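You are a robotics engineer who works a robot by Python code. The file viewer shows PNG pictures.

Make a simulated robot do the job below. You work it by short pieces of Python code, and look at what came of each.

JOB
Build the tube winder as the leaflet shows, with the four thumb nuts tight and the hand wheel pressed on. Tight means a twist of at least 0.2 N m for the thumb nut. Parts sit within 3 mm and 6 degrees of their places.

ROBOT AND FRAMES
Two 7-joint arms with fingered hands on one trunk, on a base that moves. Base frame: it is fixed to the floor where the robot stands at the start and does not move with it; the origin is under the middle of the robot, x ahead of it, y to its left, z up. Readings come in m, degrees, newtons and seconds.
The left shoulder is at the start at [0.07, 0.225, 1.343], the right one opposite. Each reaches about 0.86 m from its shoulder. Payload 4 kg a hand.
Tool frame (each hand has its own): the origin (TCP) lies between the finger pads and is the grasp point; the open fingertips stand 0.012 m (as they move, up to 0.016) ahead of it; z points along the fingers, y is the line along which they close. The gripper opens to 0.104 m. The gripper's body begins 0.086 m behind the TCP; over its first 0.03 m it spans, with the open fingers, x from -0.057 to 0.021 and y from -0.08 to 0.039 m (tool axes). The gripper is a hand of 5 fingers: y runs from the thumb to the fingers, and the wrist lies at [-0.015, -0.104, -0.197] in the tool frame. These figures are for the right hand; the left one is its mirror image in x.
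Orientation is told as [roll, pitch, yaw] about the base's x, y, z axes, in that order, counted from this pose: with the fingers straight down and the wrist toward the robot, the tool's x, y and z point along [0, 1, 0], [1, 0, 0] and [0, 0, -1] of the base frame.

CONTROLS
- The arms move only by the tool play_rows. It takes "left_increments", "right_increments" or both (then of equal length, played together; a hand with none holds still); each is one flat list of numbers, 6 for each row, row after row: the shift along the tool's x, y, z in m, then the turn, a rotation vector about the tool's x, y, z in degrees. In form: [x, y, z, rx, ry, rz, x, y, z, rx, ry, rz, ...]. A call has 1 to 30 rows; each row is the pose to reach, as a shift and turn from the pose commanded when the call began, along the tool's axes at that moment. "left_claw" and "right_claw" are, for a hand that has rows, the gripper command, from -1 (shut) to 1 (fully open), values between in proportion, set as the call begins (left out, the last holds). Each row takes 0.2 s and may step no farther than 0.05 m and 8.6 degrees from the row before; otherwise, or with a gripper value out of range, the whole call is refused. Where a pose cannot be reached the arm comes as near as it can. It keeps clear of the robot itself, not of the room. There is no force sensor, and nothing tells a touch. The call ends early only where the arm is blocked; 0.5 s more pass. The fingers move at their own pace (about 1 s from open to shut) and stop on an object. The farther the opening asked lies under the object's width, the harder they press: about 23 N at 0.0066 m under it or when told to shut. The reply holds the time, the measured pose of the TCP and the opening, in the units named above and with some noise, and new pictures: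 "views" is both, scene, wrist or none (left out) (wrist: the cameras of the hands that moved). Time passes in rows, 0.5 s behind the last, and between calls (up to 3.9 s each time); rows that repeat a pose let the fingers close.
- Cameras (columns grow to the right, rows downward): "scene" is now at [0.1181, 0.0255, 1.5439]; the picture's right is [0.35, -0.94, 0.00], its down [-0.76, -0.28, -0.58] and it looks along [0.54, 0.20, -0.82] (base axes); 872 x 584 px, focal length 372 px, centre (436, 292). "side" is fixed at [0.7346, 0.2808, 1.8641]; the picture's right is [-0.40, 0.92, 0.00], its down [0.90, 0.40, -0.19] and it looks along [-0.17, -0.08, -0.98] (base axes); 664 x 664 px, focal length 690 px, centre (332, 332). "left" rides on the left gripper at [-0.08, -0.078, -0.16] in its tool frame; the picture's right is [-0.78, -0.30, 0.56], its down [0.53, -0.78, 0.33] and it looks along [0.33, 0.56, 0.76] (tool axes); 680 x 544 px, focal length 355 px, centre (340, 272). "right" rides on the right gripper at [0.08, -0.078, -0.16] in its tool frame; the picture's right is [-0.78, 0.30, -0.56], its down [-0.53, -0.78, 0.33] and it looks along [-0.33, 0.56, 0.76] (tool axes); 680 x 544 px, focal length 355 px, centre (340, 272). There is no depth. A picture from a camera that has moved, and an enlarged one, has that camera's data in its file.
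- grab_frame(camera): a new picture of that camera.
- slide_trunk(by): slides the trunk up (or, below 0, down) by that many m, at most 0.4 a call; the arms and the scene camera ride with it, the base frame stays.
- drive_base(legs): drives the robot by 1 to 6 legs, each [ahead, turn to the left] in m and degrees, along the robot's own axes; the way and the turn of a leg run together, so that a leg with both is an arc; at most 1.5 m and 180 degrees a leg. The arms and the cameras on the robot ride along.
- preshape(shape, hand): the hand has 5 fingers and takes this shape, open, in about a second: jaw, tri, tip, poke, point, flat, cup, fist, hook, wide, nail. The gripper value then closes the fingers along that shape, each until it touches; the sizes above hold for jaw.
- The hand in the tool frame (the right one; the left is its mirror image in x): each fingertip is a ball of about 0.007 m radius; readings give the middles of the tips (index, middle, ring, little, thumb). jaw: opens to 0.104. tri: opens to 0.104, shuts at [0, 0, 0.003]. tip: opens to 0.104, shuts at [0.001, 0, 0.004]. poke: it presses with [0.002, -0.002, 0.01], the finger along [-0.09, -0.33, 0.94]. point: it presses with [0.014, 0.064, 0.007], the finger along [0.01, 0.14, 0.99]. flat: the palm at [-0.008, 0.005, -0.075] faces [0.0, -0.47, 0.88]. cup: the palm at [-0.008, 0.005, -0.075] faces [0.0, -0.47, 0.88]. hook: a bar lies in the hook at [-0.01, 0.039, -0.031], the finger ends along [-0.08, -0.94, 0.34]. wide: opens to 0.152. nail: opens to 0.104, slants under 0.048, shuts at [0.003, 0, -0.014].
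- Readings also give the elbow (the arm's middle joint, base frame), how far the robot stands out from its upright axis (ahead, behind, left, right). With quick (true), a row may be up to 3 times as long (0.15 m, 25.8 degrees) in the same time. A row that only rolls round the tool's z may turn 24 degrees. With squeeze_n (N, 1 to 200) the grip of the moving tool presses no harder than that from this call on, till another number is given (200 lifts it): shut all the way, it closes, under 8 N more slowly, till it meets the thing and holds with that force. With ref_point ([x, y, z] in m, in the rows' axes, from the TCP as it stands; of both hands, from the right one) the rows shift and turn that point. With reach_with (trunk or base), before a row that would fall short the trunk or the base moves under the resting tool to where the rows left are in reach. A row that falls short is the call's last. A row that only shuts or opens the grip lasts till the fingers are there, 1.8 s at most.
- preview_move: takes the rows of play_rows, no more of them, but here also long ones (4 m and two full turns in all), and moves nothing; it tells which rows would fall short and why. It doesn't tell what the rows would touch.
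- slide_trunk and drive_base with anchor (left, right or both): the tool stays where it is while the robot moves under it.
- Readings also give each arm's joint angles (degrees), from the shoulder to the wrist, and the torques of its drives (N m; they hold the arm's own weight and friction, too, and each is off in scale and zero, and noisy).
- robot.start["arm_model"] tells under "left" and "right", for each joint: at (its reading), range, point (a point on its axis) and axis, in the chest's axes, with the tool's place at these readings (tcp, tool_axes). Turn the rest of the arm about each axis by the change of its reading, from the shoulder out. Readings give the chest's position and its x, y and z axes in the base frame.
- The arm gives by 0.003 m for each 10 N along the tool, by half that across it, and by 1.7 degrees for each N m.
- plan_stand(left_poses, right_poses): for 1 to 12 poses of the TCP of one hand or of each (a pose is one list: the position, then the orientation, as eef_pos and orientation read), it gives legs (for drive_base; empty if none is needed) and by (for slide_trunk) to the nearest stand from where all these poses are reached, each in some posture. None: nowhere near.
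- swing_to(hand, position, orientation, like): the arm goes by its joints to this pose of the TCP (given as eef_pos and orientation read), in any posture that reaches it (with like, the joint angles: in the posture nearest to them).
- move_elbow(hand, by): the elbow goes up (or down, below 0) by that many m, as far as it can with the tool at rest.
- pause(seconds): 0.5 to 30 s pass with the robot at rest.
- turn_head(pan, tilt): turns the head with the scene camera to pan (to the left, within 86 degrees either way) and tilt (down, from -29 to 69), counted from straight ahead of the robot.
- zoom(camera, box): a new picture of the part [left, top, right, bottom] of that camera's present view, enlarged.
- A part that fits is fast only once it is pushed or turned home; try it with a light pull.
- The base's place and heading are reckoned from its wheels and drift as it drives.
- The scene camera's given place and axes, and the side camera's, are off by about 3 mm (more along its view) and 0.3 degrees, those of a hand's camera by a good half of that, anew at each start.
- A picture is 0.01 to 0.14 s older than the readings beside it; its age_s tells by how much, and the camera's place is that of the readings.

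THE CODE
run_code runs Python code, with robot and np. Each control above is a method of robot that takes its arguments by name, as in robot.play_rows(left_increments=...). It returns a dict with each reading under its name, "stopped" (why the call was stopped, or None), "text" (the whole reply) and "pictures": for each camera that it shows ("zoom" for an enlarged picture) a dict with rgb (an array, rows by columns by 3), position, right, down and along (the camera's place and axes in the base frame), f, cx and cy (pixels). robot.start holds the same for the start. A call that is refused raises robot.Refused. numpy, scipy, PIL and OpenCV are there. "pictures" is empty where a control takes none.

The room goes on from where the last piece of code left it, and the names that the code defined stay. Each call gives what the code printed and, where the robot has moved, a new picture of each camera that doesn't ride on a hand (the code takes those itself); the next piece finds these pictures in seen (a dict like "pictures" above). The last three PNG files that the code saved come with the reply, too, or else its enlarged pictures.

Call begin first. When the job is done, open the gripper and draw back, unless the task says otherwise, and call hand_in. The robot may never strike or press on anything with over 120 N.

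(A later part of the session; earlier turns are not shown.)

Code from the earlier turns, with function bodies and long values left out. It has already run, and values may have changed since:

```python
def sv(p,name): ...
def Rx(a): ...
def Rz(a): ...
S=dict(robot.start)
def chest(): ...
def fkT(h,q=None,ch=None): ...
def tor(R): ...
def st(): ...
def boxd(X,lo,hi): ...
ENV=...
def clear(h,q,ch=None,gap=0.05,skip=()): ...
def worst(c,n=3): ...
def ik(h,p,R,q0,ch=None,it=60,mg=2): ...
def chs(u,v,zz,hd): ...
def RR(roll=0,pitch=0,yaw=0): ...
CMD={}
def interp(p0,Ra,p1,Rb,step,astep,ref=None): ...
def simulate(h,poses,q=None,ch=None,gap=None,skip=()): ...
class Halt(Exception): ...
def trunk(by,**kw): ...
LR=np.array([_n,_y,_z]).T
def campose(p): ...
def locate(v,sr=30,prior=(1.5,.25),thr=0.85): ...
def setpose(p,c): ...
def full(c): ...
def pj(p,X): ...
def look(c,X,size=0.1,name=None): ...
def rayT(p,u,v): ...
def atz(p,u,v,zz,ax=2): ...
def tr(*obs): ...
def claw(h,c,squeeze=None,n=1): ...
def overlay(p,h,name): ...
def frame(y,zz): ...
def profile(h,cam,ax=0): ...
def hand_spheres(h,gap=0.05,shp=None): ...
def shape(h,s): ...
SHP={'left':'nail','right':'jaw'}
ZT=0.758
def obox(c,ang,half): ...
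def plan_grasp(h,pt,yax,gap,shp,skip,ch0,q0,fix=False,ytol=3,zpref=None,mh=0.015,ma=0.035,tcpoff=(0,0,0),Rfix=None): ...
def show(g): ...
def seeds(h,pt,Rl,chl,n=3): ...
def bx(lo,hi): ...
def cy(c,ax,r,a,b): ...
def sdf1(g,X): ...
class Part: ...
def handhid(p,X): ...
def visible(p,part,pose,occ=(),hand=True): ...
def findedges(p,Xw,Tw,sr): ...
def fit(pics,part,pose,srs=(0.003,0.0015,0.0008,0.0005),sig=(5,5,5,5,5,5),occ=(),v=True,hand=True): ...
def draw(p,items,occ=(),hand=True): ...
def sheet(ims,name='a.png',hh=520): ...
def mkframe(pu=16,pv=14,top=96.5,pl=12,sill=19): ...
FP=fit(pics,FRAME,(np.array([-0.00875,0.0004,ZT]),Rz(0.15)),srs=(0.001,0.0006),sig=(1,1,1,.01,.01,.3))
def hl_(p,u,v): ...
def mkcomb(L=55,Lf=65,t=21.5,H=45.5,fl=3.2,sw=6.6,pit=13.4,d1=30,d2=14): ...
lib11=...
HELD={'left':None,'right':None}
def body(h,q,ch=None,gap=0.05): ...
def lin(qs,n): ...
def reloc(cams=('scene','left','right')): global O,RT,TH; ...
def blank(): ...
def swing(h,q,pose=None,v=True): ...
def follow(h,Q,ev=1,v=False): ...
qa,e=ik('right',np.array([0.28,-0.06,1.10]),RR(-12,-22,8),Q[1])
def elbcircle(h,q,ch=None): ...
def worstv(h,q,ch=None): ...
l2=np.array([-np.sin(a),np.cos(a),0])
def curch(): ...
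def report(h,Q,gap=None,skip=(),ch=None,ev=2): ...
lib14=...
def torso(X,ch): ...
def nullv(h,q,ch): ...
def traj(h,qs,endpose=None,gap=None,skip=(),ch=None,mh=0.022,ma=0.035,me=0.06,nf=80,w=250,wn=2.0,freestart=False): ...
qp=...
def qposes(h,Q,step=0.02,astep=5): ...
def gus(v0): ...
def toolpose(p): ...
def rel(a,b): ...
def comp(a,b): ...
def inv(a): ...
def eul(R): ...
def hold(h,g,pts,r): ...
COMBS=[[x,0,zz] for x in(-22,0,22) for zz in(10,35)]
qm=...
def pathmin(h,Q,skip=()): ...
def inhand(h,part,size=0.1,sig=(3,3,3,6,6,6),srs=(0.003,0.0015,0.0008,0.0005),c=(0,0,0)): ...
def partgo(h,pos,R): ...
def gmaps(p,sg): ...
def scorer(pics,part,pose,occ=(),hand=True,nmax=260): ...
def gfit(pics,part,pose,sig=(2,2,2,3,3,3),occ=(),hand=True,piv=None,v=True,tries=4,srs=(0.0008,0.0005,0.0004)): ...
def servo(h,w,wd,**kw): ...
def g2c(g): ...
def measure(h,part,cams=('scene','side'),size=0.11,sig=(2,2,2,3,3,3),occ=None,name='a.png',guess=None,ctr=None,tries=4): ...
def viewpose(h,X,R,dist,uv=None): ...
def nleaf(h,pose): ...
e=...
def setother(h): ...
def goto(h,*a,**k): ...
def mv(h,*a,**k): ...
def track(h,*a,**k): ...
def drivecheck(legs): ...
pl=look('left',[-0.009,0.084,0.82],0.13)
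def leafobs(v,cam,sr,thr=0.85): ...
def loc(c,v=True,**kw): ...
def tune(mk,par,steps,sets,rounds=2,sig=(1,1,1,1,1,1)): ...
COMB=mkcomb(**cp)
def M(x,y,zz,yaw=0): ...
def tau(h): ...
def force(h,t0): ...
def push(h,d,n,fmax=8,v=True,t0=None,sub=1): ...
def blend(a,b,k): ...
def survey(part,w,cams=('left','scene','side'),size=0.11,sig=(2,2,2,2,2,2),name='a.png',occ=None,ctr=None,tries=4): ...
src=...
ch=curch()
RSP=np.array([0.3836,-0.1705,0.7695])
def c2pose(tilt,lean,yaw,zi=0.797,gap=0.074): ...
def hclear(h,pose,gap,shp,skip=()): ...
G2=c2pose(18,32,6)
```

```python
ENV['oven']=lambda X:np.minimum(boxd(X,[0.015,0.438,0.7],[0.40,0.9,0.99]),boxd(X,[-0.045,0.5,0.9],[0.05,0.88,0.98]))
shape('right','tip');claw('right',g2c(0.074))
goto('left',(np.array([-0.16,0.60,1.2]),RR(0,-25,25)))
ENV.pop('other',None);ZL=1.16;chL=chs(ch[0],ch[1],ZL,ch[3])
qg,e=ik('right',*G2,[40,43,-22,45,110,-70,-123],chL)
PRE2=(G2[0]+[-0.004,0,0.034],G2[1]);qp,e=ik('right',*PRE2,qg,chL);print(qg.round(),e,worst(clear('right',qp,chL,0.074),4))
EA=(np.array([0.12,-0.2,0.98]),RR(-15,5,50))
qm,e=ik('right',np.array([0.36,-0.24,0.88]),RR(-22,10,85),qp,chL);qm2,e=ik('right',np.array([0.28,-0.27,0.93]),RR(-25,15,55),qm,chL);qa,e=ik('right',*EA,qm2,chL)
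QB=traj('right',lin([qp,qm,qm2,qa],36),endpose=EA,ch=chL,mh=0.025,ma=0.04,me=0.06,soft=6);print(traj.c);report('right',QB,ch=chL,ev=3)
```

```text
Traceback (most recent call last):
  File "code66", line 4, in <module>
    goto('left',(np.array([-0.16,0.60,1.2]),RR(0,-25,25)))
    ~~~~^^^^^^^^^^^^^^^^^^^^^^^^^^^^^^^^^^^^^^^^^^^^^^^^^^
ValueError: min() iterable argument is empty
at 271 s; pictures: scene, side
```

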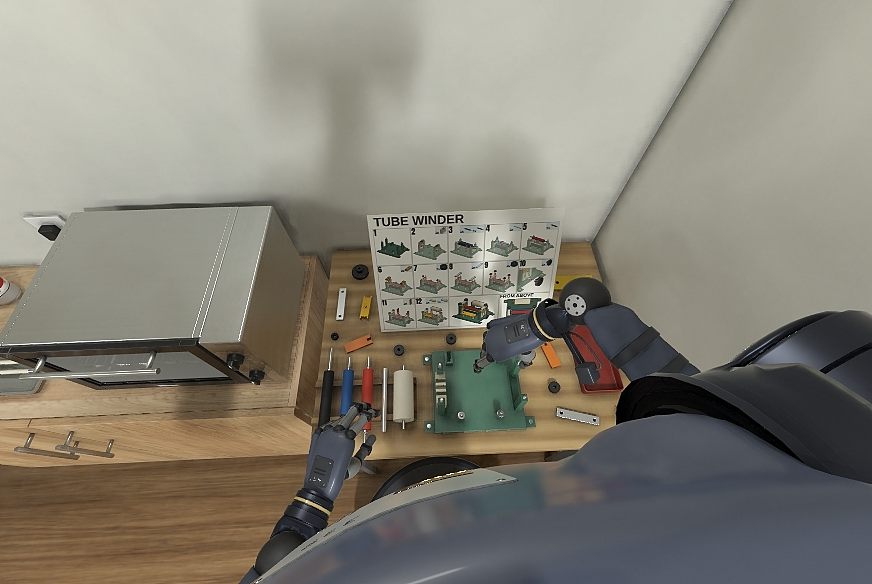

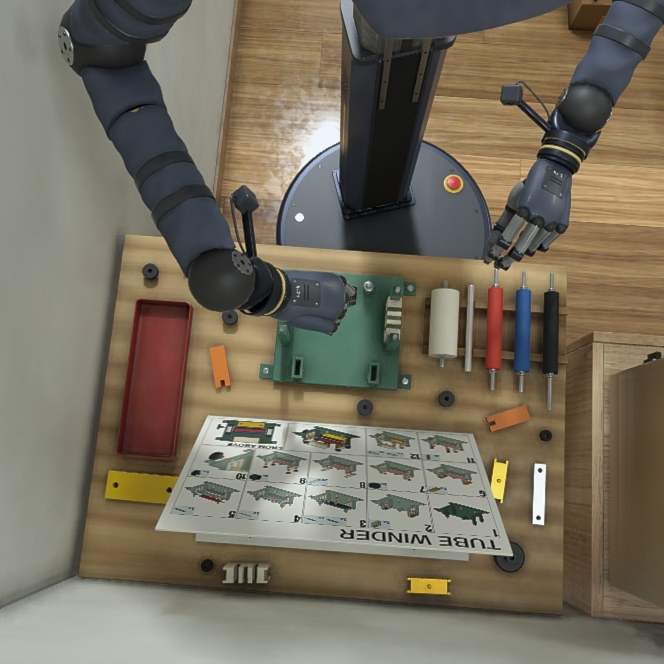

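```python
goto('left',(np.array([-0.24,0.50,0.92]),RR(0,-5,15)))
ENV.pop('other',None);ZL=1.16;chL=chs(ch[0],ch[1],ZL,ch[3]);print(worst(clear('left',S['left_joint angles'],chL,0.04)))
qg,e=ik('right',*G2,[40,43,-22,45,110,-70,-123],chL)
PRE2=(G2[0]+[-0.004,0,0.034],G2[1]);qp,e=ik('right',*PRE2,qg,chL);print(qg.round(),e,worst(clear('right',qp,chL,0.074),4))
EA=(np.array([0.12,-0.2,0.98]),RR(-15,5,50))
qm,e=ik('right',np.array([0.36,-0.24,0.88]),RR(-22,10,85),qp,chL);qm2,e=ik('right',np.array([0.28,-0.27,0.93]),RR(-25,15,55),qm,chL);qa,e=ik('right',*EA,qm2,chL)
QB=traj('right',lin([qp,qm,qm2,qa],36),endpose=EA,ch=chL,mh=0.025,ma=0.04,me=0.06,soft=6);print(traj.c);report('right',QB,ch=chL,ev=3)
```

```text
plan left n 10 cost 53 ik 0.0 [(0.051, 'oven', 'hand29'), (0.08, 'rack', 'hand19')] qend [-60  33  12 121  21 -20  13]
[(0.143, 'table', 'hand11'), (0.147, 'rack', 'hand22'), (0.15, 'counter', 'hand29')]
[  39.   43.  -22.   45.  111.  -70. -123.] 1.2446931449496915e-06 [(0.002, 'comb2', 'hand19'), (0.01, 'back', 'hand45'), (0.011, 'gusR', 'hand11'), (0.029, 'leaf', 'hand3')]
2481.823345911933
0 [ 0.381 -0.108  0.823] [-32. -18. 100.] plan elb [ 0.01 -0.28  0.99] | mn [  37   46  -21   53  111  -69 -117] [ 0.01 -0.28  0.99] [(0.002, 'comb2', 'hand19'), (0.01, 'back', 'hand45')] -0.31
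3 [ 0.337 -0.108  0.837] [ -0. -33.  87.] plan elb [ 0.04 -0.25  1.  ] | mn [  47   43  -24   33  117  -90 -100] [ 0.04 -0.25  1.01] [(0.024, 'gusR', 'hand23'), (0.025, 'back', 'hand13')] -0.28
6 [ 0.336 -0.107  0.841] [  1. -33.  87.] plan elb [ 0.04 -0.26  1.  ] | mn [ 47  44 -24  35 117 -90 -98] [ 0.04 -0.26  1.01] [(0.025, 'back', 'hand13'), (0.025, 'gusR', 'hand23')] -0.28
9 [ 0.34  -0.105  0.849] [ -1. -33.  88.] plan elb [ 0.04 -0.26  1.  ] | mn [ 47  44 -24  36 117 -89 -98] [ 0.04 -0.26  1.01] [(0.024, 'back', 'hand13'), (0.025, 'gusR', 'hand19')] -0.28
12 [ 0.338 -0.106  0.85 ] [ -2. -34.  88.] plan elb [ 0.04 -0.26  1.  ] | mn [ 47  44 -23  36 118 -90 -99] [ 0.04 -0.26  1.01] [(0.025, 'back', 'hand13'), (0.025, 'gusR', 'hand19')] -0.28
15 [ 0.336 -0.109  0.845] [ -0. -33.  88.] plan elb [ 0.04 -0.26  1.  ] | mn [ 47  44 -24  36 117 -90 -98] [ 0.04 -0.26  1.01] [(0.025, 'gusR', 'hand23'), (0.026, 'back', 'hand13')] -0.28
18 [ 0.337 -0.104  0.849] [  0. -33.  86.] plan elb [ 0.03 -0.26  1.  ] | mn [ 45  44 -24  39 118 -88 -95] [ 0.03 -0.26  1.  ] [(0.023, 'gusR', 'hand19'), (0.025, 'back', 'hand13')] -0.29
21 [0.341 0.134 1.184] [-53. -41. 123.] plan elb [ 0.08 -0.19  1.03] | mn [ 59  34 -20  79 112 -61 -83] [ 0.08 -0.2   1.03] [(0.049, 'back', 'hand19'), (0.082, 'gusR', 'fore5')] -0.28
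24 [0.19  0.186 1.506] [-145.  -49. -177.] plan elb [ 0.09 -0.04  1.04] | mn [ 66   9 -16 103  90  -7 -78] [ 0.1  -0.06  1.04] [(0.123, 'postR', 'up6'), (0.13, 'leaf', 'up6')] -0.24
27 [ 0.274 -0.023  1.056] [-63.  56. 130.] plan elb [-0.05 -0.29  1.38] | mn [  95   77  -88  123 -104   53   71] [-0.03 -0.38  1.17] [(-0.062, 'rwall', 'up6'), (0.025, 'leaf', 'hand26')] -0.38
30 [-0.045 -0.253  0.825] [ 26.  12. 162.] plan elb [ 0.04 -0.26  1.31] | mn [  77   90 -110  130  -91   92   87] [-0.1  -0.42  1.15] [(-0.098, 'rwall', 'up6'), (0.039, 'tray', 'hand19')] -0.42
33 [-0.127 -0.277  0.887] [ 50.  21. 123.] plan elb [ 0.02 -0.26  1.34] | mn [  78  102 -108  130  -76   99  126] [-0.16 -0.43  1.16] [(-0.115, 'rwall', 'up6'), (0.095, 'tray', 'hand43')] -0.43
36 [ 0.12 -0.2   0.98] [-15.   5.  50.] plan elb [-0.16 -0.31  1.42] | mn [ 99 110 -92 135 -96  63 168] [-0.2  -0.44  1.14] [(-0.118, 'rwall', 'up6'), (0.104, 'leaf', 'hand26')] -0.44
at 276 s; pictures: scene, side
```

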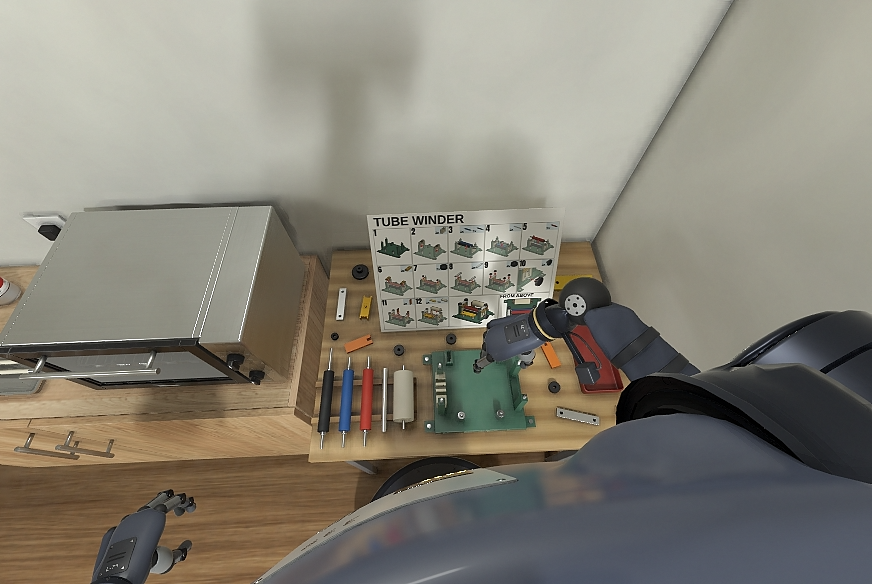

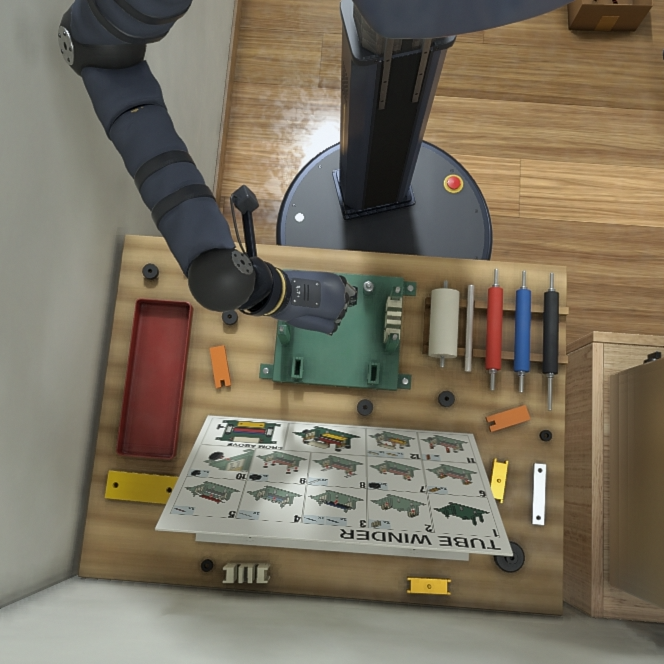

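```python
def prism(X):
    a=(X[:,0]-0.341+0.28*(X[:,2]-0.762))*0.963;b=np.abs(X[:,1]-0.014)-0.126;c=-((X-np.array([0.1545,0.0135,0.759]))@LR[:,0]);q=np.stack([a,b,c],1)
    return np.linalg.norm(np.maximum(q,0),axis=1)+np.minimum(q.max(1),0)
ENV.pop('gusR');ENV.pop('gusL');ENV['gus']=prism
print(worst(hclear('right',G2,0.074,'tip',('comb2',)),4))
PRE2=(G2[0]+[-0.005,0,0.045],G2[1]);qp,e=ik('right',*PRE2,qg,chL);print(worst(clear('right',qp,chL,0.074),4))
qs=[qp]
for pz in[(np.array([0.37,-0.17,0.85]),RR(-32,-5,92)),(np.array([0.35,-0.25,0.87]),RR(-25,15,80)),(np.array([0.29,-0.29,0.92]),RR(-25,25,55)),(np.array([0.22,-0.27,0.96]),RR(-25,15,40)),EA]:
    q,e=ik('right',*pz,qs[-1],chL);qs.append(q);print(e,worst(clear('right',q,chL,0.074),2))
QB=traj('right',lin(qs,30),endpose=EA,ch=chL,mh=0.016,ma=0.035,me=0.05,soft=4,w=200);print(traj.c);report('right',QB,ch=chL,ev=2)
```

```text
[(0.0061, 'back', 45), (0.0067, 'gus', 11), (0.008, 'table', 19), (0.0344, 'leaf', 3)]
[(0.009, 'comb2', 'hand19'), (0.011, 'back', 'hand45'), (0.013, 'gus', 'hand11'), (0.028, 'leaf', 'hand3')]
7.689269872973934e-06 [(-0.021, 'rwall', 'up6'), (0.023, 'leaf', 'hand5')]
6.768148894548773e-07 [(-0.048, 'rwall', 'up6'), (0.022, 'leaf', 'hand8')]
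2.5475643829893545e-06 [(-0.077, 'rwall', 'up6'), (0.013, 'leaf', 'hand11')]
4.844718159166153e-07 [(-0.102, 'rwall', 'up6'), (0.031, 'leaf', 'hand22')]
1.7258771556435992e-06 [(-0.09, 'rwall', 'up6'), (0.104, 'leaf', 'hand26')]
3858.0103779803626
0 [ 0.38  -0.108  0.834] [-32. -18. 100.] plan elb [ 0.01 -0.29  0.99] | mn [  37   47  -21   55  111  -69 -115] [ 0.01 -0.29  0.99] [(0.009, 'comb2', 'hand19'), (0.011, 'back', 'hand45')] -0.32
2 [ 0.352 -0.112  0.81 ] [-11. -29.  88.] plan elb [ 0.02 -0.27  0.99] | mn [  40   44  -22   41  116  -79 -105] [ 0.02 -0.27  0.99] [(0.018, 'gus', 'hand11'), (0.021, 'back', 'hand43')] -0.29
4 [ 0.345 -0.108  0.839] [ -1. -34.  83.] plan elb [ 0.03 -0.27  1.  ] | mn [ 43  45 -22  39 119 -84 -97] [ 0.03 -0.27  1.  ] [(0.021, 'back', 'hand13'), (0.025, 'gus', 'hand26')] -0.29
6 [ 0.341 -0.103  0.862] [  6. -35.  79.] plan elb [ 0.03 -0.27  1.  ] | mn [ 45  45 -22  40 120 -86 -90] [ 0.03 -0.27  1.  ] [(0.018, 'back', 'hand13'), (0.021, 'gus', 'hand19')] -0.29
8 [ 0.335 -0.1    0.87 ] [ 13. -34.  75.] plan elb [ 0.03 -0.27  1.01] | mn [ 46  45 -24  40 120 -87 -83] [ 0.03 -0.27  1.01] [(0.016, 'back', 'hand13'), (0.016, 'gus', 'hand19')] -0.29
10 [ 0.326 -0.099  0.864] [ 20. -28.  71.] plan elb [ 0.04 -0.27  1.01] | mn [ 47  46 -27  41 117 -88 -75] [ 0.04 -0.27  1.01] [(0.016, 'back', 'hand13'), (0.016, 'gus', 'hand19')] -0.29
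12 [ 0.319 -0.131  0.844] [ 27. -13.  64.] plan elb [ 0.04 -0.27  1.03] | mn [ 51  47 -33  37 110 -89 -64] [ 0.04 -0.27  1.03] [(0.011, 'back', 'hand13'), (0.011, 'gus', 'hand26')] -0.29
14 [ 0.315 -0.196  0.782] [26. 12. 51.] plan elb [ 0.05 -0.27  1.04] | mn [ 55  47 -44  32  96 -84 -50] [ 0.05 -0.27  1.04] [(0.006, 'table', 'hand26'), (0.009, 'back', 'hand13')] -0.28
16 [ 0.244 -0.28   0.599] [ 4. 39. 40.] plan elb [ 0.03 -0.24  0.98] | mn [ 44  41 -58  27  77 -63 -41] [ 0.03 -0.24  0.98] [(-0.03, 'table', 'hand2'), (0.009, 'tray', 'hand4')] -0.24
18 [-0.451 -0.217  0.454] [ 73.  34. 131.] plan elb [-0.22 -0.21  0.85] | mn [ -9  20 -81  39  72 -57 -47] [-0.22 -0.21  0.85] [(0.05, 'table', 'fore1'), (0.108, 'rwall', 'up6')] -0.21
20 [-0.771 -0.183  0.691] [ 84.  -7. 136.] plan elb [-0.36 -0.23  0.89] | mn [-35  16 -90  53  75 -56 -61] [-0.36 -0.23  0.9 ] [(0.086, 'rwall', 'up6'), (0.207, 'table', 'up6')] -0.24
22 [-0.839 -0.019  0.996] [106. -40. 101.] plan elb [-0.44 -0.23  0.96] | mn [-53  13 -92  76  89 -59 -75] [-0.44 -0.23  0.96] [(0.083, 'rwall', 'up6'), (0.256, 'postR', 'up1')] -0.24
24 [-0.406 -0.318  1.135] [108.   3. 121.] plan elb [ 0.03 -0.3   1.29] | mn [-64 133 -73 142 128 -51 -92] [ 0.05 -0.29  1.25] [(0.006, 'rwall', 'hand19'), (0.257, 'postR', 'up0')] -0.36
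26 [-0.283 -0.321  1.007] [ 83.  31. 117.] plan elb [ 0.   -0.25  1.37] | mn [-29 142 -63 139 135 -56 -72] [-0.02 -0.27  1.37] [(0.015, 'rwall', 'hand19'), (0.206, 'table', 'hand13')] -0.41
28 [-0.091 -0.3    0.898] [31. 41. 82.] plan elb [-0.04 -0.27  1.39] | mn [-18 140 -48 130 141 -36 -64] [-0.06 -0.29  1.39] [(0.028, 'rwall', 'up6'), (0.096, 'tray', 'hand26')] -0.44
30 [ 0.12 -0.2   0.98] [-15.   5.  50.] plan elb [-0.16 -0.31  1.42] | mn [  7 142 -40 135 149  -6 -57] [-0.16 -0.31  1.41] [(0.005, 'rwall', 'up6'), (0.104, 'leaf', 'hand26')] -0.44
at 276 s; pictures: none, as the robot has not moved
```

```python
src=lib14.replace("np.hstack([np.maximum(0,m-d)*w,","np.hstack([np.maximum(0,m-d)*w,np.maximum(0,0.08-d)*soft,").replace("freestart=False","soft=12")
src=src.replace("Q2[fr]-=np.linalg.solve(H[np.ix_(fr,fr)]+lam*np.eye(len(fr)),g[fr]);","dx=np.linalg.solve(H[np.ix_(fr,fr)]+lam*np.eye(len(fr)),g[fr]);Q2[fr]-=dx*min(1,6/np.abs(dx).max());").replace("if dc<3e-4*c and it>8","if dc<1e-4*c and it>15")
exec(src)
from scipy.optimize import minimize
C2W=(np.array([0.3869,-0.107,ZT]),Rz(94.35));g2=rel(G2,C2W);HX=g2[0]+np.array(COMBS)*1e-3@g2[1].T
def sweepc(x,det=False):
    R=RR(*x[2:]);Hs,Hr=hand_spheres('right',0.074,'tip');Hs=np.vstack([Hs,HX]);Hr=np.r_[Hr,np.full(len(HX),0.013)]
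    X=np.vstack([np.array([x[0]/100,x[1]/100,zz])+Hs@R.T for zz in np.arange(0.87,1.14,0.01)]);r=np.tile(Hr,len(X)//len(Hr))
    d={k:(ENV[k](X)-r).min() for k in('back','rwall','leaf','gus')}
    return d if det else -min(min(d.values()),0.03)*1000+0.002*np.sum((x[2:]-np.array([-30,-10,95]))**2)
best=min([minimize(sweepc,x0,method='Nelder-Mead',options=dict(maxfev=1500)) for x0 in([34,-28,-17,20,70],[33,-27,-30,15,80],[30,-28,-25,25,70])],key=lambda s:s.fun);print(best.x,sweepc(best.x,True))
EL=(np.array([best.x[0]/100,best.x[1]/100,0.87]),RR(*best.x[2:]))
for ZL in(1.16,1.19):
    chL=chs(ch[0],ch[1],ZL,ch[3])
    for seed in([40,43,-22,45,110,-70,-123],[32,32,8,45,85,-75,-120],[35,22,30,45,60,-80,-115]):
        qg,e=ik('right',*G2,seed,chL);q,e2,b=simulate('right',[PRE2]+interp(*PRE2,*EL,0.01,3),qg,chL,0.074);print(ZL,qg.round(),fkT('right',qg,chL)[2][3].round(2),'->',q.round(),fkT('right',q,chL)[2][3].round(2),worst(b,4))
```

```text
[ 19.3194 -27.0971 -36.8515  21.5682  90.848 ] {'back': np.float64(0.2058989543406443), 'rwall': np.float64(0.030000094761502206), 'leaf': np.float64(0.030000003667549915), 'gus': np.float64(0.11061068321678863)}
1.16 [  39.   43.  -22.   45.  111.  -70. -123.] [ 0.02 -0.26  0.98] -> [-47.  64.  44. 116.  79. -57. -87.] [-0.2  -0.42  1.06] [(-0.104, 'rwall', 'up6'), (-0.021, 'leaf', 'hand12'), (-0.008, 'gus', 'hand22'), (0.009, 'comb2', 'hand19')]
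1.16 [  37.   33.    5.   45.   85.  -81. -122.] [ 0.02 -0.22  0.95] -> [-20.  45.  38. 116.  67. -82. -95.] [-0.2  -0.36  0.94] [(-0.038, 'rwall', 'up6'), (-0.021, 'leaf', 'hand12'), (-0.008, 'gus', 'hand22'), (0.009, 'comb2', 'hand19')]
1.16 [  40.   24.   27.   45.   63.  -90. -124.] [ 0.03 -0.18  0.94] -> [  -2.   28.   43.  116.   53. -103. -107.] [-0.15 -0.26  0.87] [(-0.021, 'leaf', 'hand12'), (-0.008, 'gus', 'hand22'), (0.009, 'comb2', 'hand19'), (0.011, 'back', 'hand45')]
1.19 [  40.   40.  -22.   37.  111.  -71. -129.] [ 0.02 -0.25  1.  ] -> [-51.  66.  40. 114.  78. -49. -87.] [-0.2  -0.42  1.1 ] [(-0.107, 'rwall', 'up6'), (-0.021, 'leaf', 'hand12'), (-0.008, 'gus', 'hand22'), (0.009, 'comb2', 'hand19')]
1.19 [  38.   32.    5.   37.   85.  -79. -128.] [ 0.02 -0.22  0.98] -> [-22.  44.  36. 114.  65. -77. -97.] [-0.21 -0.35  0.97] [(-0.035, 'rwall', 'up6'), (-0.021, 'leaf', 'hand12'), (-0.008, 'gus', 'hand22'), (0.009, 'comb2', 'hand19')]
1.19 [  41.   25.   26.   37.   63.  -87. -130.] [ 0.03 -0.18  0.98] -> [  -4.   26.   42.  114.   51.  -98. -110.] [-0.17 -0.26  0.9 ] [(-0.021, 'leaf', 'hand12'), (-0.008, 'gus', 'hand22'), (0.009, 'comb2', 'hand19'), (0.011, 'back', 'hand45')]
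at 276 s; pictures: none, as the robot has not moved
```

```python
ZL=1.18;chL=chs(ch[0],ch[1],ZL,ch[3]);qg,e=ik('right',*G2,[41,25,26,40,63,-88,-128],chL);qp,e=ik('right',*PRE2,qg,chL)
EA=(np.array([0.19,-0.25,0.97]),RR(-28,15,65));qs=[qp];pv=PRE2
for pz in[(np.array([0.37,-0.17,0.85]),RR(-32,-5,92)),(np.array([0.35,-0.25,0.87]),RR(-25,15,80)),(np.array([0.29,-0.29,0.90]),RR(-27,25,70)),EA]:
    for a in interp(*pv,*pz,0.02,5):q,e=ik('right',*a,qs[-1],chL);qs.append(q)
    pv=pz;print(e,q.round(),worst(clear('right',q,chL,0.074),2))
HELD['right']=(HX,np.full(len(HX),0.013))
QB=traj('right',lin(qs,30),endpose=EA,ch=chL,mh=0.018,ma=0.035,me=0.05,soft=4,w=250,skip=('comb2',));print(traj.c);report('right',QB,ch=chL,ev=2,skip=('comb2',));HELD['right']=None
print([worst(clear('right',q,chL,0.074),1)[0] for q in QB[:8]])
```

```text
3.5844110074973034e-06 [  31.   27.   26.   68.   56.  -90. -110.] [(0.023, 'leaf', 'hand5'), (0.024, 'back', 'hand43')]
4.7347746954007865e-06 [ 30.  33.  20.  77.  41. -94. -94.] [(0.022, 'leaf', 'hand8'), (0.031, 'back', 'hand43')]
2.5005436420212467e-06 [  20.   36.   23.   95.   34. -101.  -83.] [(0.017, 'leaf', 'hand11'), (0.042, 'rwall', 'hand19')]
8.484285493292811e-07 [  10.   36.   36.  122.   49. -113.  -64.] [(0.038, 'rwall', 'up6'), (0.046, 'leaf', 'hand26')]
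149.95793559602077
0 [ 0.38  -0.108  0.834] [-32. -18. 100.] plan elb [ 0.02 -0.18  0.96] | mn [  38   24   27   52   63  -92 -119] [ 0.02 -0.18  0.96] [(0.011, 'back', 'hand45'), (0.013, 'gus', 'hand11')] -0.31
2 [ 0.358 -0.174  0.819] [-25.  -7.  93.] plan elb [ 0.   -0.21  0.95] | mn [  33   28   25   59   57  -93 -111] [ 0.   -0.21  0.95] [(0.023, 'table', 'held'), (0.024, 'gus', 'hand22')] -0.34
4 [ 0.346 -0.206  0.819] [-21.   1.  88.] plan elb [-0.01 -0.22  0.95] | mn [  30   30   24   66   52  -93 -103] [-0.01 -0.22  0.95] [(0.02, 'table', 'held'), (0.032, 'leaf', 'hand8')] -0.36
6 [ 0.338 -0.232  0.826] [-20.   7.  82.] plan elb [-0.02 -0.23  0.94] | mn [ 28  31  23  71  47 -93 -97] [-0.02 -0.23  0.94] [(0.026, 'table', 'held'), (0.03, 'leaf', 'hand8')] -0.37
8 [ 0.331 -0.253  0.833] [-21.  10.  75.] plan elb [-0.03 -0.24  0.94] | mn [ 26  32  24  76  43 -93 -90] [-0.03 -0.24  0.94] [(0.032, 'leaf', 'hand8'), (0.032, 'table', 'held')] -0.38
10 [ 0.325 -0.267  0.838] [-22.  12.  69.] plan elb [-0.04 -0.24  0.93] | mn [ 23  31  25  80  39 -92 -85] [-0.04 -0.24  0.93] [(0.034, 'leaf', 'hand8'), (0.035, 'rwall', 'hand0')] -0.39
12 [ 0.32  -0.275  0.843] [-24.  12.  63.] plan elb [-0.05 -0.24  0.93] | mn [ 21  30  27  84  36 -90 -80] [-0.04 -0.24  0.93] [(0.034, 'leaf', 'hand11'), (0.038, 'rwall', 'hand0')] -0.39
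14 [ 0.316 -0.281  0.852] [-26.  11.  57.] plan elb [-0.05 -0.23  0.92] | mn [ 19  29  29  89  34 -88 -76] [-0.05 -0.23  0.92] [(0.032, 'leaf', 'hand11'), (0.041, 'rwall', 'hand0')] -0.4
16 [ 0.317 -0.288  0.876] [-31.   8.  53.] plan elb [-0.06 -0.23  0.91] | mn [ 18  28  31  94  32 -87 -73] [-0.06 -0.23  0.91] [(0.028, 'leaf', 'hand11'), (0.042, 'rwall', 'hand0')] -0.41
18 [ 0.322 -0.294  0.924] [-37.   4.  49.] plan elb [-0.06 -0.23  0.91] | mn [ 18  28  34 100  32 -85 -72] [-0.06 -0.23  0.91] [(0.027, 'leaf', 'hand11'), (0.042, 'rwall', 'hand19')] -0.42
20 [ 0.325 -0.294  0.989] [-45.  -2.  49.] plan elb [-0.06 -0.23  0.92] | mn [ 19  28  36 107  33 -83 -71] [-0.06 -0.23  0.92] [(0.036, 'leaf', 'hand11'), (0.043, 'rwall', 'hand19')] -0.42
22 [ 0.322 -0.284  1.046] [-52.  -7.  51.] plan elb [-0.05 -0.23  0.92] | mn [ 21  28  37 113  35 -83 -71] [-0.05 -0.23  0.92] [(0.052, 'leaf', 'hand22'), (0.052, 'rwall', 'hand19')] -0.43
24 [ 0.311 -0.272  1.08 ] [-56.  -9.  53.] plan elb [-0.05 -0.23  0.92] | mn [ 21  29  38 118  37 -83 -72] [-0.05 -0.23  0.92] [(0.06, 'rwall', 'hand0'), (0.069, 'leaf', 'hand27')] -0.43
26 [ 0.297 -0.263  1.09 ] [-57.  -9.  56.] plan elb [-0.05 -0.24  0.92] | mn [ 21  29  39 121  40 -86 -72] [-0.05 -0.23  0.92] [(0.062, 'leaf', 'held'), (0.063, 'rwall', 'hand0')] -0.43
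28 [ 0.273 -0.253  1.06 ] [-51.  -3.  58.] plan elb [-0.06 -0.25  0.92] | mn [ 18  30  39 122  42 -93 -71] [-0.06 -0.24  0.92] [(0.031, 'leaf', 'hand26'), (0.066, 'rwall', 'hand0')] -0.43
30 [ 0.19 -0.25  0.97] [-28.  15.  65.] plan elb [-0.09 -0.28  0.92] | mn [  10   36   36  122   49 -113  -64] [-0.09 -0.28  0.92] [(0.038, 'rwall', 'up6'), (0.046, 'leaf', 'hand26')] -0.43
[(0.009, 'comb2', 'hand19'), (0.02, 'comb2', 'hand26'), (0.02, 'comb2', 'hand26'), (0.024, 'comb2', 'hand26'), (0.032, 'comb2', 'hand26'), (0.03, 'leaf', 'hand8'), (0.03, 'leaf', 'hand8'), (0.03, 'leaf', 'hand8')]
at 276 s; pictures: none, as the robot has not moved
```

```python
qn=np.array(S['right_joint angles']);setother('right')
Q1=traj('right',lin([qn,QB[24]],24),mh=0.03,ma=0.04,me=0.07,wn=3);print(traj.c,pathmin('right',Q1),QB[24].round());report('right',Q1,ev=4)
```

```text
297.0413687558504 (np.float64(2.9021108577384334e-07), [(0.028, 'rwall', 'up6'), (0.051, 'postR', 'hand19'), (0.068, 'back', 'hand26')], array([ 21.,  29.,  38., 118.,  38., -82., -71.])) [ 21.  29.  38. 118.  37. -83. -71.]
0 [-0.001 -0.032  0.931] [ 3.  1. 94.] plan elb [-0.23 -0.29  1.15] | mn [-21  32  -4 115  61 -74 -64] [-0.23 -0.29  1.15] [(0.024, 'rwall', 'up6'), (0.049, 'postR', 'hand19')] -0.38
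4 [0.111 0.157 1.106] [-32. -23. 106.] plan elb [-0.16 -0.19  1.1 ] | mn [ -1  18 -10 122  62 -63 -73] [-0.16 -0.19  1.11] [(0.124, 'rwall', 'up6'), (0.179, 'leaf', 'hand19')] -0.32
8 [0.212 0.141 1.27 ] [-67. -16. 109.] plan elb [-0.09 -0.18  1.12] | mn [ 13  19  -6 127  54 -57 -81] [-0.09 -0.18  1.12] [(0.141, 'rwall', 'up6'), (0.178, 'gus', 'hand19')] -0.34
12 [0.288 0.04  1.408] [-89.  -9.  95.] plan elb [-0.04 -0.18  1.15] | mn [ 24  22   3 129  41 -55 -83] [-0.04 -0.18  1.15] [(0.116, 'back', 'hand19'), (0.134, 'rwall', 'up6')] -0.37
16 [ 0.315 -0.105  1.48 ] [-95.  -9.  74.] plan elb [-0.01 -0.21  1.18] | mn [ 29  28  15 129  30 -61 -80] [-0.01 -0.21  1.18] [(0.079, 'back', 'hand26'), (0.11, 'rwall', 'up6')] -0.41
20 [ 0.315 -0.226  1.447] [-82. -10.  58.] plan elb [-0.02 -0.23  1.18] | mn [ 27  31  28 126  28 -72 -74] [-0.02 -0.23  1.18] [(0.07, 'back', 'hand26'), (0.085, 'rwall', 'up6')] -0.43
24 [ 0.311 -0.272  1.321] [-56.  -9.  53.] plan elb [-0.05 -0.23  1.16] | mn [ 21  29  38 118  38 -82 -71] [-0.05 -0.24  1.16] [(0.06, 'rwall', 'hand0'), (0.072, 'back', 'hand26')] -0.43
at 276 s; pictures: none, as the robot has not moved
```

```python
track('right',Q1,step=0.03,astep=6,chunk=5,mine=0.02,v=False);st()
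def trunkcheck(by):
    ENV.pop('other',None);c,C=chest();return min(worst(clear(h,S[h+'_joint angles'],(c+[0,0,by*t],C),S[h+'_finger_gap']),1)[0] for h in('left','right') for t in np.linspace(0,1,12))
def totrunk(zz,minc=0.02):
    by=zz-chest()[0][2];w=trunkcheck(by);print('trunk by',round(by,3),w)
    if w[0]<minc:raise Halt('trunk')
    trunk(by)
totrunk(1.28);totrunk(ZL);reloc(('scene',));blank()
```

```text
t 291.1 chest [-0.3448  0.0877  1.4206] head 17.7 stopped None
left [-0.2401  0.5017  0.9211] [ 0.  -5.2 14.8] gap 0.0379 tri q [-60.9, 33.4, 12.6, 120.7, 20.6, -19.8, 13.7] elb [-0.621  0.433  1.269]
right [ 0.3107 -0.2724  1.3205] [-56.1  -9.6  53.5] gap 0.0746 tip q [20.3, 29.6, 38.0, 117.8, 38.2, -82.5, -70.6] elb [-0.051 -0.238  1.164]
trunk by -0.141 (0.059, 'rwall', 'hand0')
t 294.9 chest [-0.344   0.0881  1.2809] head 17.7 stopped None
left [-0.2408  0.4995  0.7817] [-0.1 -5.2 14.9] gap 0.0379 tri q [-60.8, 33.2, 12.5, 120.6, 20.8, -19.8, 13.3] elb [-0.621  0.428  1.129]
right [ 0.3108 -0.2729  1.1802] [-56.   -9.6  53.5] gap 0.0746 tip q [20.6, 29.1, 38.3, 117.7, 37.9, -82.8, -71.3] elb [-0.051 -0.235  1.022]
trunk stopped: None
trunk by -0.101 (0.059, 'rwall', 'hand0')
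t 298.2 chest [-0.3453  0.0872  1.1787] head 17.7 stopped None
left [-0.24    0.4998  0.6788] [-0.1 -5.2 14.9] gap 0.0379 tri q [-60.8, 33.2, 12.5, 120.6, 20.8, -19.9, 13.4] elb [-0.619  0.429  1.028]
right [ 0.3096 -0.2725  1.0785] [-56.   -9.6  53.4] gap 0.0746 tip q [20.7, 29.1, 38.2, 117.6, 37.9, -82.8, -71.3] elb [-0.047 -0.232  0.921]
trunk stopped: None
scene 114 dp [-0.4  0.8  0.4] dr [ 0.    0.   -0.01] 0.04
reloc yaw -0.011 t [-0.5  0.7  0. ]
at 298 s; pictures: scene, side, a.png
```

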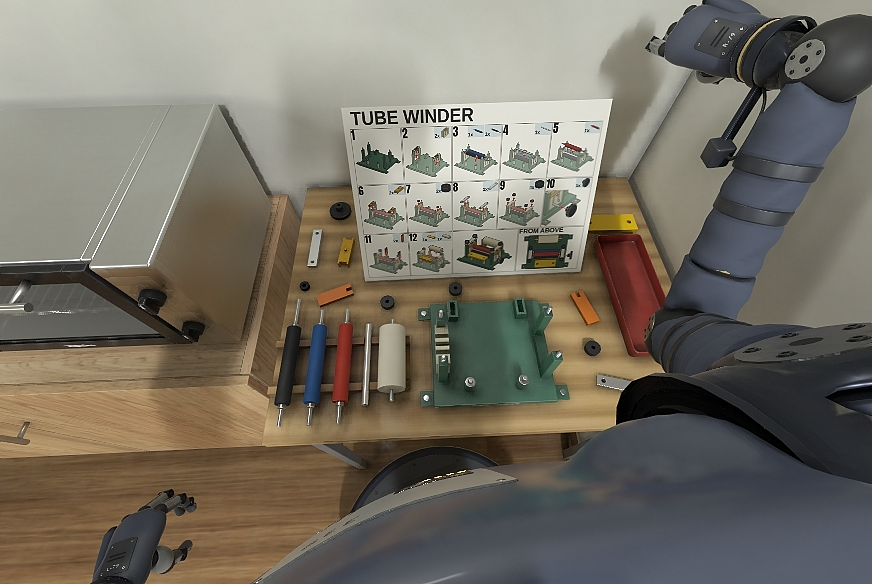

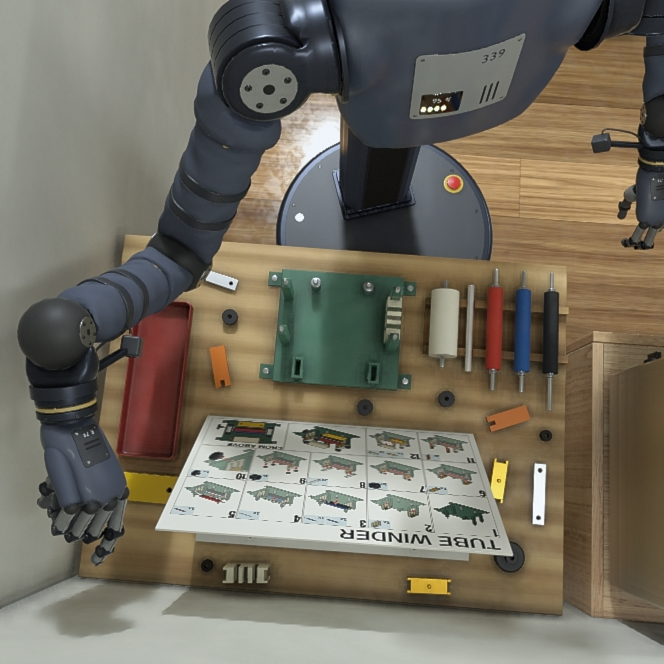

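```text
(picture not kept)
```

```python
QI=QB[24:1:-1].copy();print(pathmin('right',QI))
track('right',QI,step=0.015,astep=4,chunk=5,v=False);st()
pA=full('right');sv(pA,'b.png');overlay(look('side',[0.36,-0.17,0.85],0.25),'right','c.png')
pw=look('right',C2W[0]+[0,0,0.02],0.1);Cw=gfit([pw],COMB,C2W,sig=(2,2,1,.05,.05,1));sheet([draw(pw,[(COMB,Cw)])])
```

```text
(np.float64(2.007090732865115e-06), [(0.02, 'comb2', 'hand26'), (0.023, 'gus', 'hand22'), (0.026, 'leaf', 'hand11')], array([  33.,   29.,   24.,   59.,   58.,  -93., -111.]))
t 309.5 chest [-0.3456  0.088   1.1786] head 17.69 stopped None
left [-0.2421  0.5011  0.6796] [-0.1 -5.3 14.9] gap 0.0379 tri q [-60.8, 33.2, 12.5, 120.6, 20.8, -19.9, 13.4] elb [-0.622  0.433  1.029]
right [ 0.3597 -0.1738  0.8174] [-24.5  -7.3  92.8] gap 0.0746 tip q [32.6, 29.3, 23.5, 59.0, 59.0, -92.1, -110.3] elb [ 0.002 -0.214  0.948]
gfit [ 388.4 -106.6  757.9] [ 0.    0.02 94.27] scores [0.66, 0.66, 0.66, 0.66] final 0.65
at 309 s; pictures: scene, side, b.png, c.png, a.png
```

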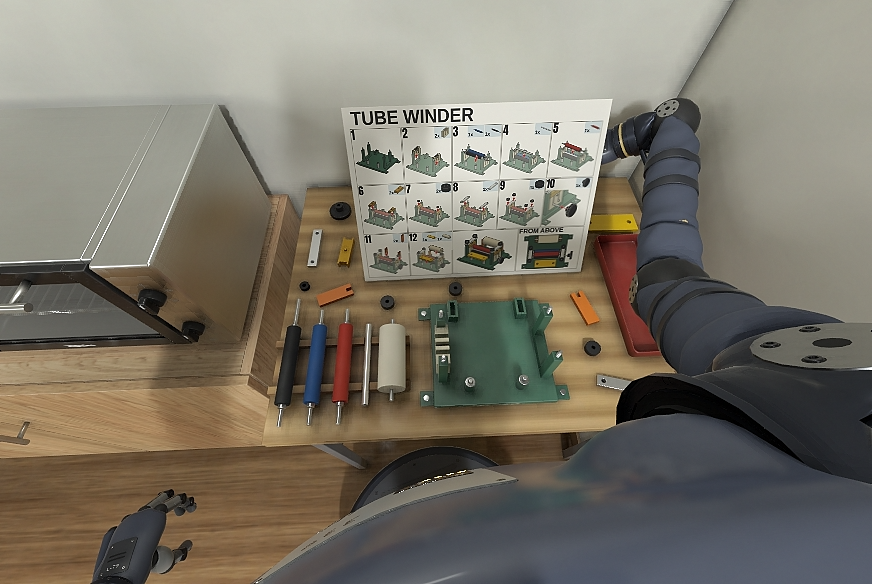

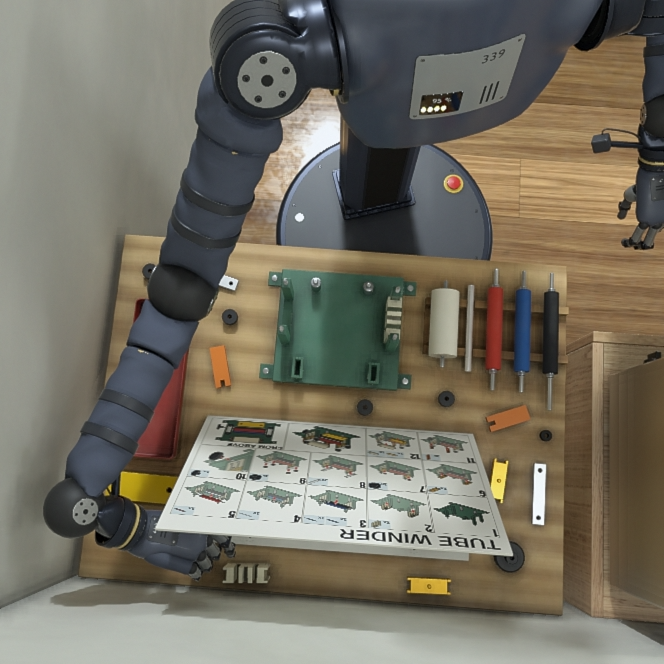

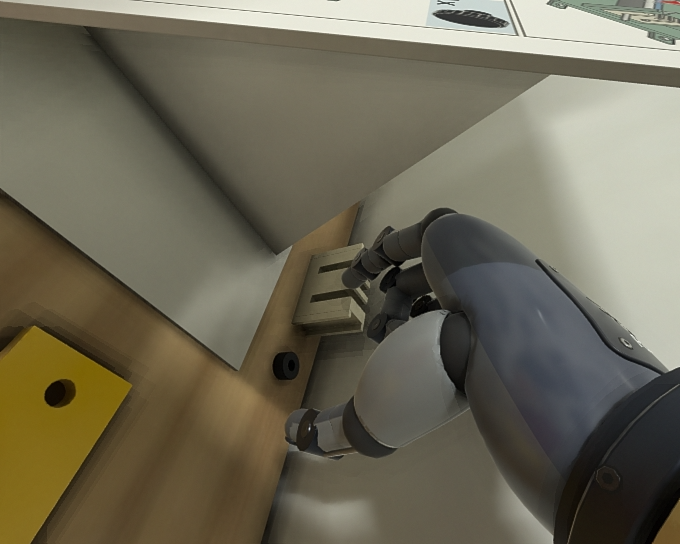

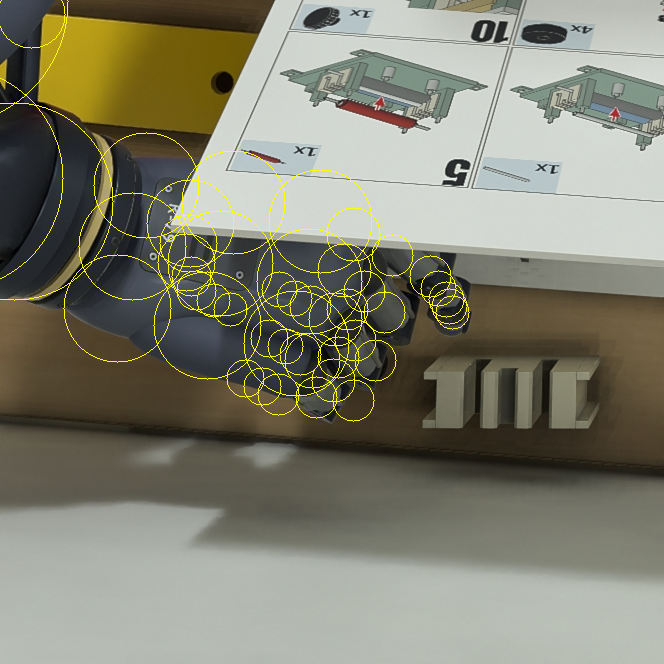

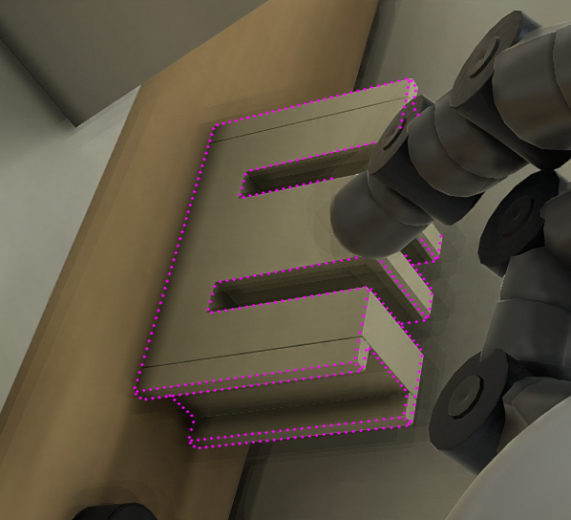

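```python
def vs(part,w,h,pose,gap,shp):
    Hs,Hr=hand_spheres(h,gap,shp);X=pose[0]+Hs@pose[1].T;d=part.sdf((X-w[0])@w[1])-Hr;k=np.argsort(d)[:5];return [(int(i),round(float(d[i])*1000,1)) for i in k]
for t in(0,0.33,0.66,1):print(t,vs(COMB,C2W,'right',blend(G2,PRE2,t),0.0746,'tip'))
print('closed',vs(COMB,C2W,'right',G2,0.059,'tip'))
for k in(19,26):print(((G2[0]+hand_spheres('right',0.0746,'tip')[0][k]@G2[1].T-C2W[0])@C2W[1]*1000).round(1))
track('right',QB[2::-1],step=0.008,astep=2,chunk=4,minc=0.005,endpose=PRE2)
sheet([full('right'),look('side',[0.38,-0.12,0.82],0.17)],hh=600)
```

```text
0 [(27, 1.1), (26, 3.0), (24, 3.4), (19, 3.8), (31, 8.9)]
0.33 [(19, 4.4), (26, 6.3), (20, 10.5), (27, 10.5), (17, 15.5)]
0.66 [(19, 5.1), (20, 10.9), (26, 18.6), (17, 18.7), (27, 24.5)]
1 [(19, 11.0), (20, 19.7), (17, 28.6), (26, 33.2), (27, 39.5)]
closed [(27, -5.6), (26, -4.1), (19, -1.8), (24, -0.5), (20, 5.0)]
[-42.4  -3.9  14.8]
[42.3  7.  40. ]
1 [ 0.367 -0.146  0.822] elb [ 0.01  -0.201  0.952] dev 0.002 err 1.6 0.2 [(0.019, 'comb2', 'hand26')]
2 [ 0.375 -0.121  0.829] elb [ 0.019 -0.191  0.953] dev 0.003 err 1.2 0.2 [(0.015, 'back', 'hand45')]
2 [ 0.38  -0.108  0.834] elb [ 0.024 -0.187  0.957] dev 0.004 err 1.8 0.2 [(0.01, 'comb2', 'hand19')]
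at 313 s; pictures: scene, side, a.png
```

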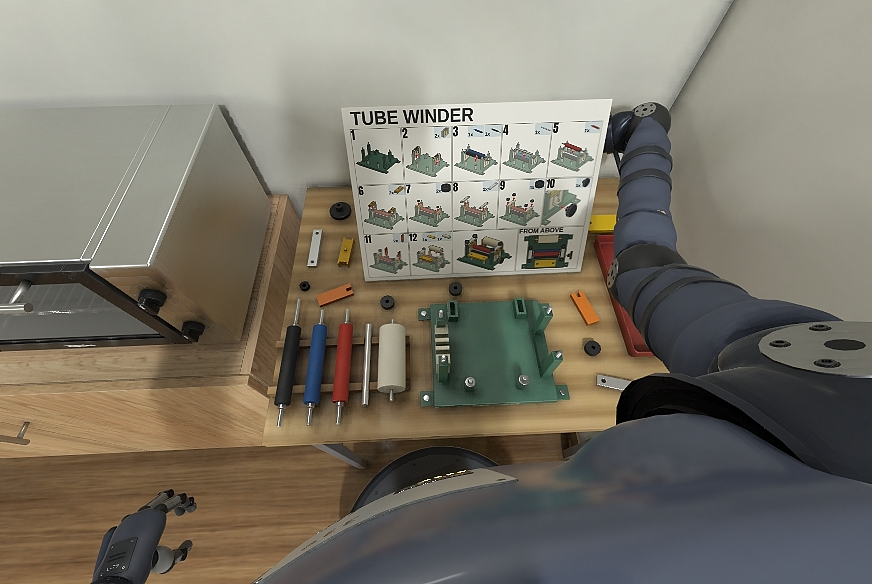

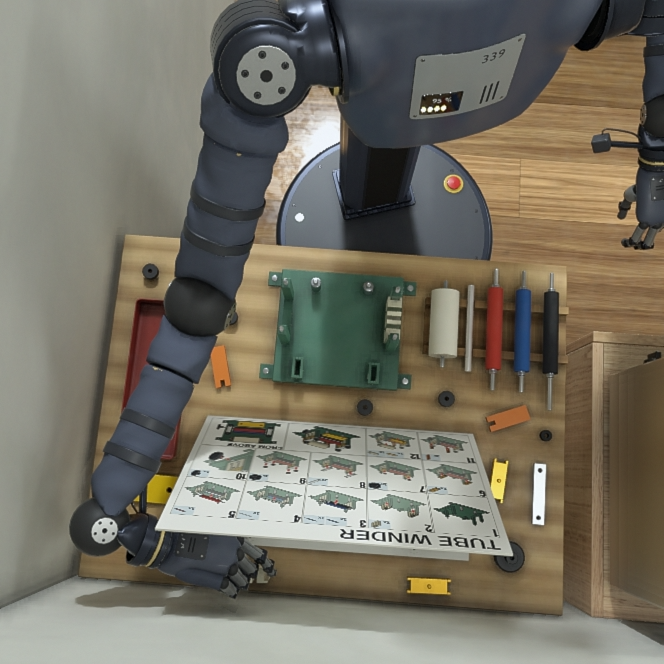

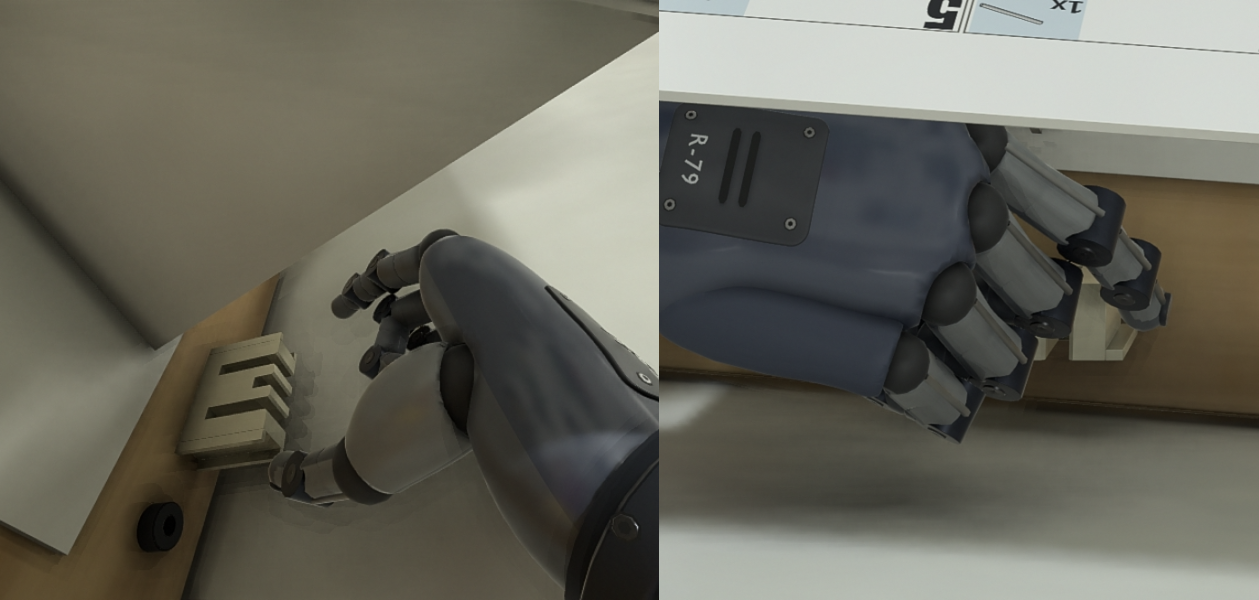

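```python
G2=c2pose(11,30.5,4.5,zi=0.7965);G2=(G2[0]+[0.001,0,0],G2[1]);P2b=(G2[0]+[-0.004,0,0.035],G2[1])
for t in(0,.5,1):print(worst(hclear('right',blend(G2,P2b,t),0.0746,'tip',('comb2',)),4),vs(COMB,C2W,'right',blend(G2,P2b,t),0.0746,'tip')[:3])
print('closed',vs(COMB,C2W,'right',G2,0.059,'tip'))
mv('right',*P2b,step=0.004,astep=1.5,skip=('comb2',),minc=0.004,chunk=3)
ok=push('right',G2[0]-CMD['right'][0],9,fmax=5)
sheet([full('right'),look('side',[0.38,-0.12,0.82],0.17)],hh=600)
```

```text
[(0.0051, 'back', 45), (0.0062, 'gus', 11), (0.0171, 'table', 19), (0.0181, 'leaf', 3)] [(27, 3.3), (24, 4.5), (26, 4.6)]
[(0.0071, 'back', 45), (0.009, 'gus', 11), (0.0159, 'leaf', 3), (0.0346, 'table', 19)] [(19, 5.8), (26, 8.2), (20, 11.1)]
[(0.0091, 'back', 45), (0.0117, 'gus', 11), (0.0157, 'leaf', 3), (0.0521, 'table', 19)] [(19, 11.7), (20, 20.2), (26, 22.9)]
closed [(27, -3.7), (26, -2.2), (19, -1.3), (24, -0.6), (20, 5.1)]
right [ 0.3821 -0.108   0.8282] [-30.5 -11.   98.9] err [ 0.6 -0.3  0.2] [-0.2  -0.03  0.08] gap 0.0746 q [  37   25   21   56   61  -89 -115] [(0.008, 'leaf', 'fore5'), (0.009, 'back', 'hand45')]
3.9 [-0.0, 0.0, 0.0] [0.0, 0.2, 0.1]
7.8 [-0.4, 0.2, 0.1] [0.1, -1.9, -0.5]
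11.7 [-2.7, 0.6, 0.3] [-0.2, -0.5, -0.5]
15.7 [-2.7, 0.3, -0.4] [1.2, -1.2, -0.6]
19.6 [-0.9, 0.2, -0.1] [-0.8, -0.5, -0.6]
23.5 [-0.9, 0.1, -0.2] [-1.8, -0.7, -0.2]
27.4 [-0.9, 0.2, 0.1] [0.2, -1.1, -1.6]
31.3 [-3.6, 0.6, 0.2] [0.0, -0.5, 0.7]
35.2 [-2.2, 0.1, -0.5] [-0.8, 0.3, -1.0]
at 320 s; pictures: scene, side, a.png
```

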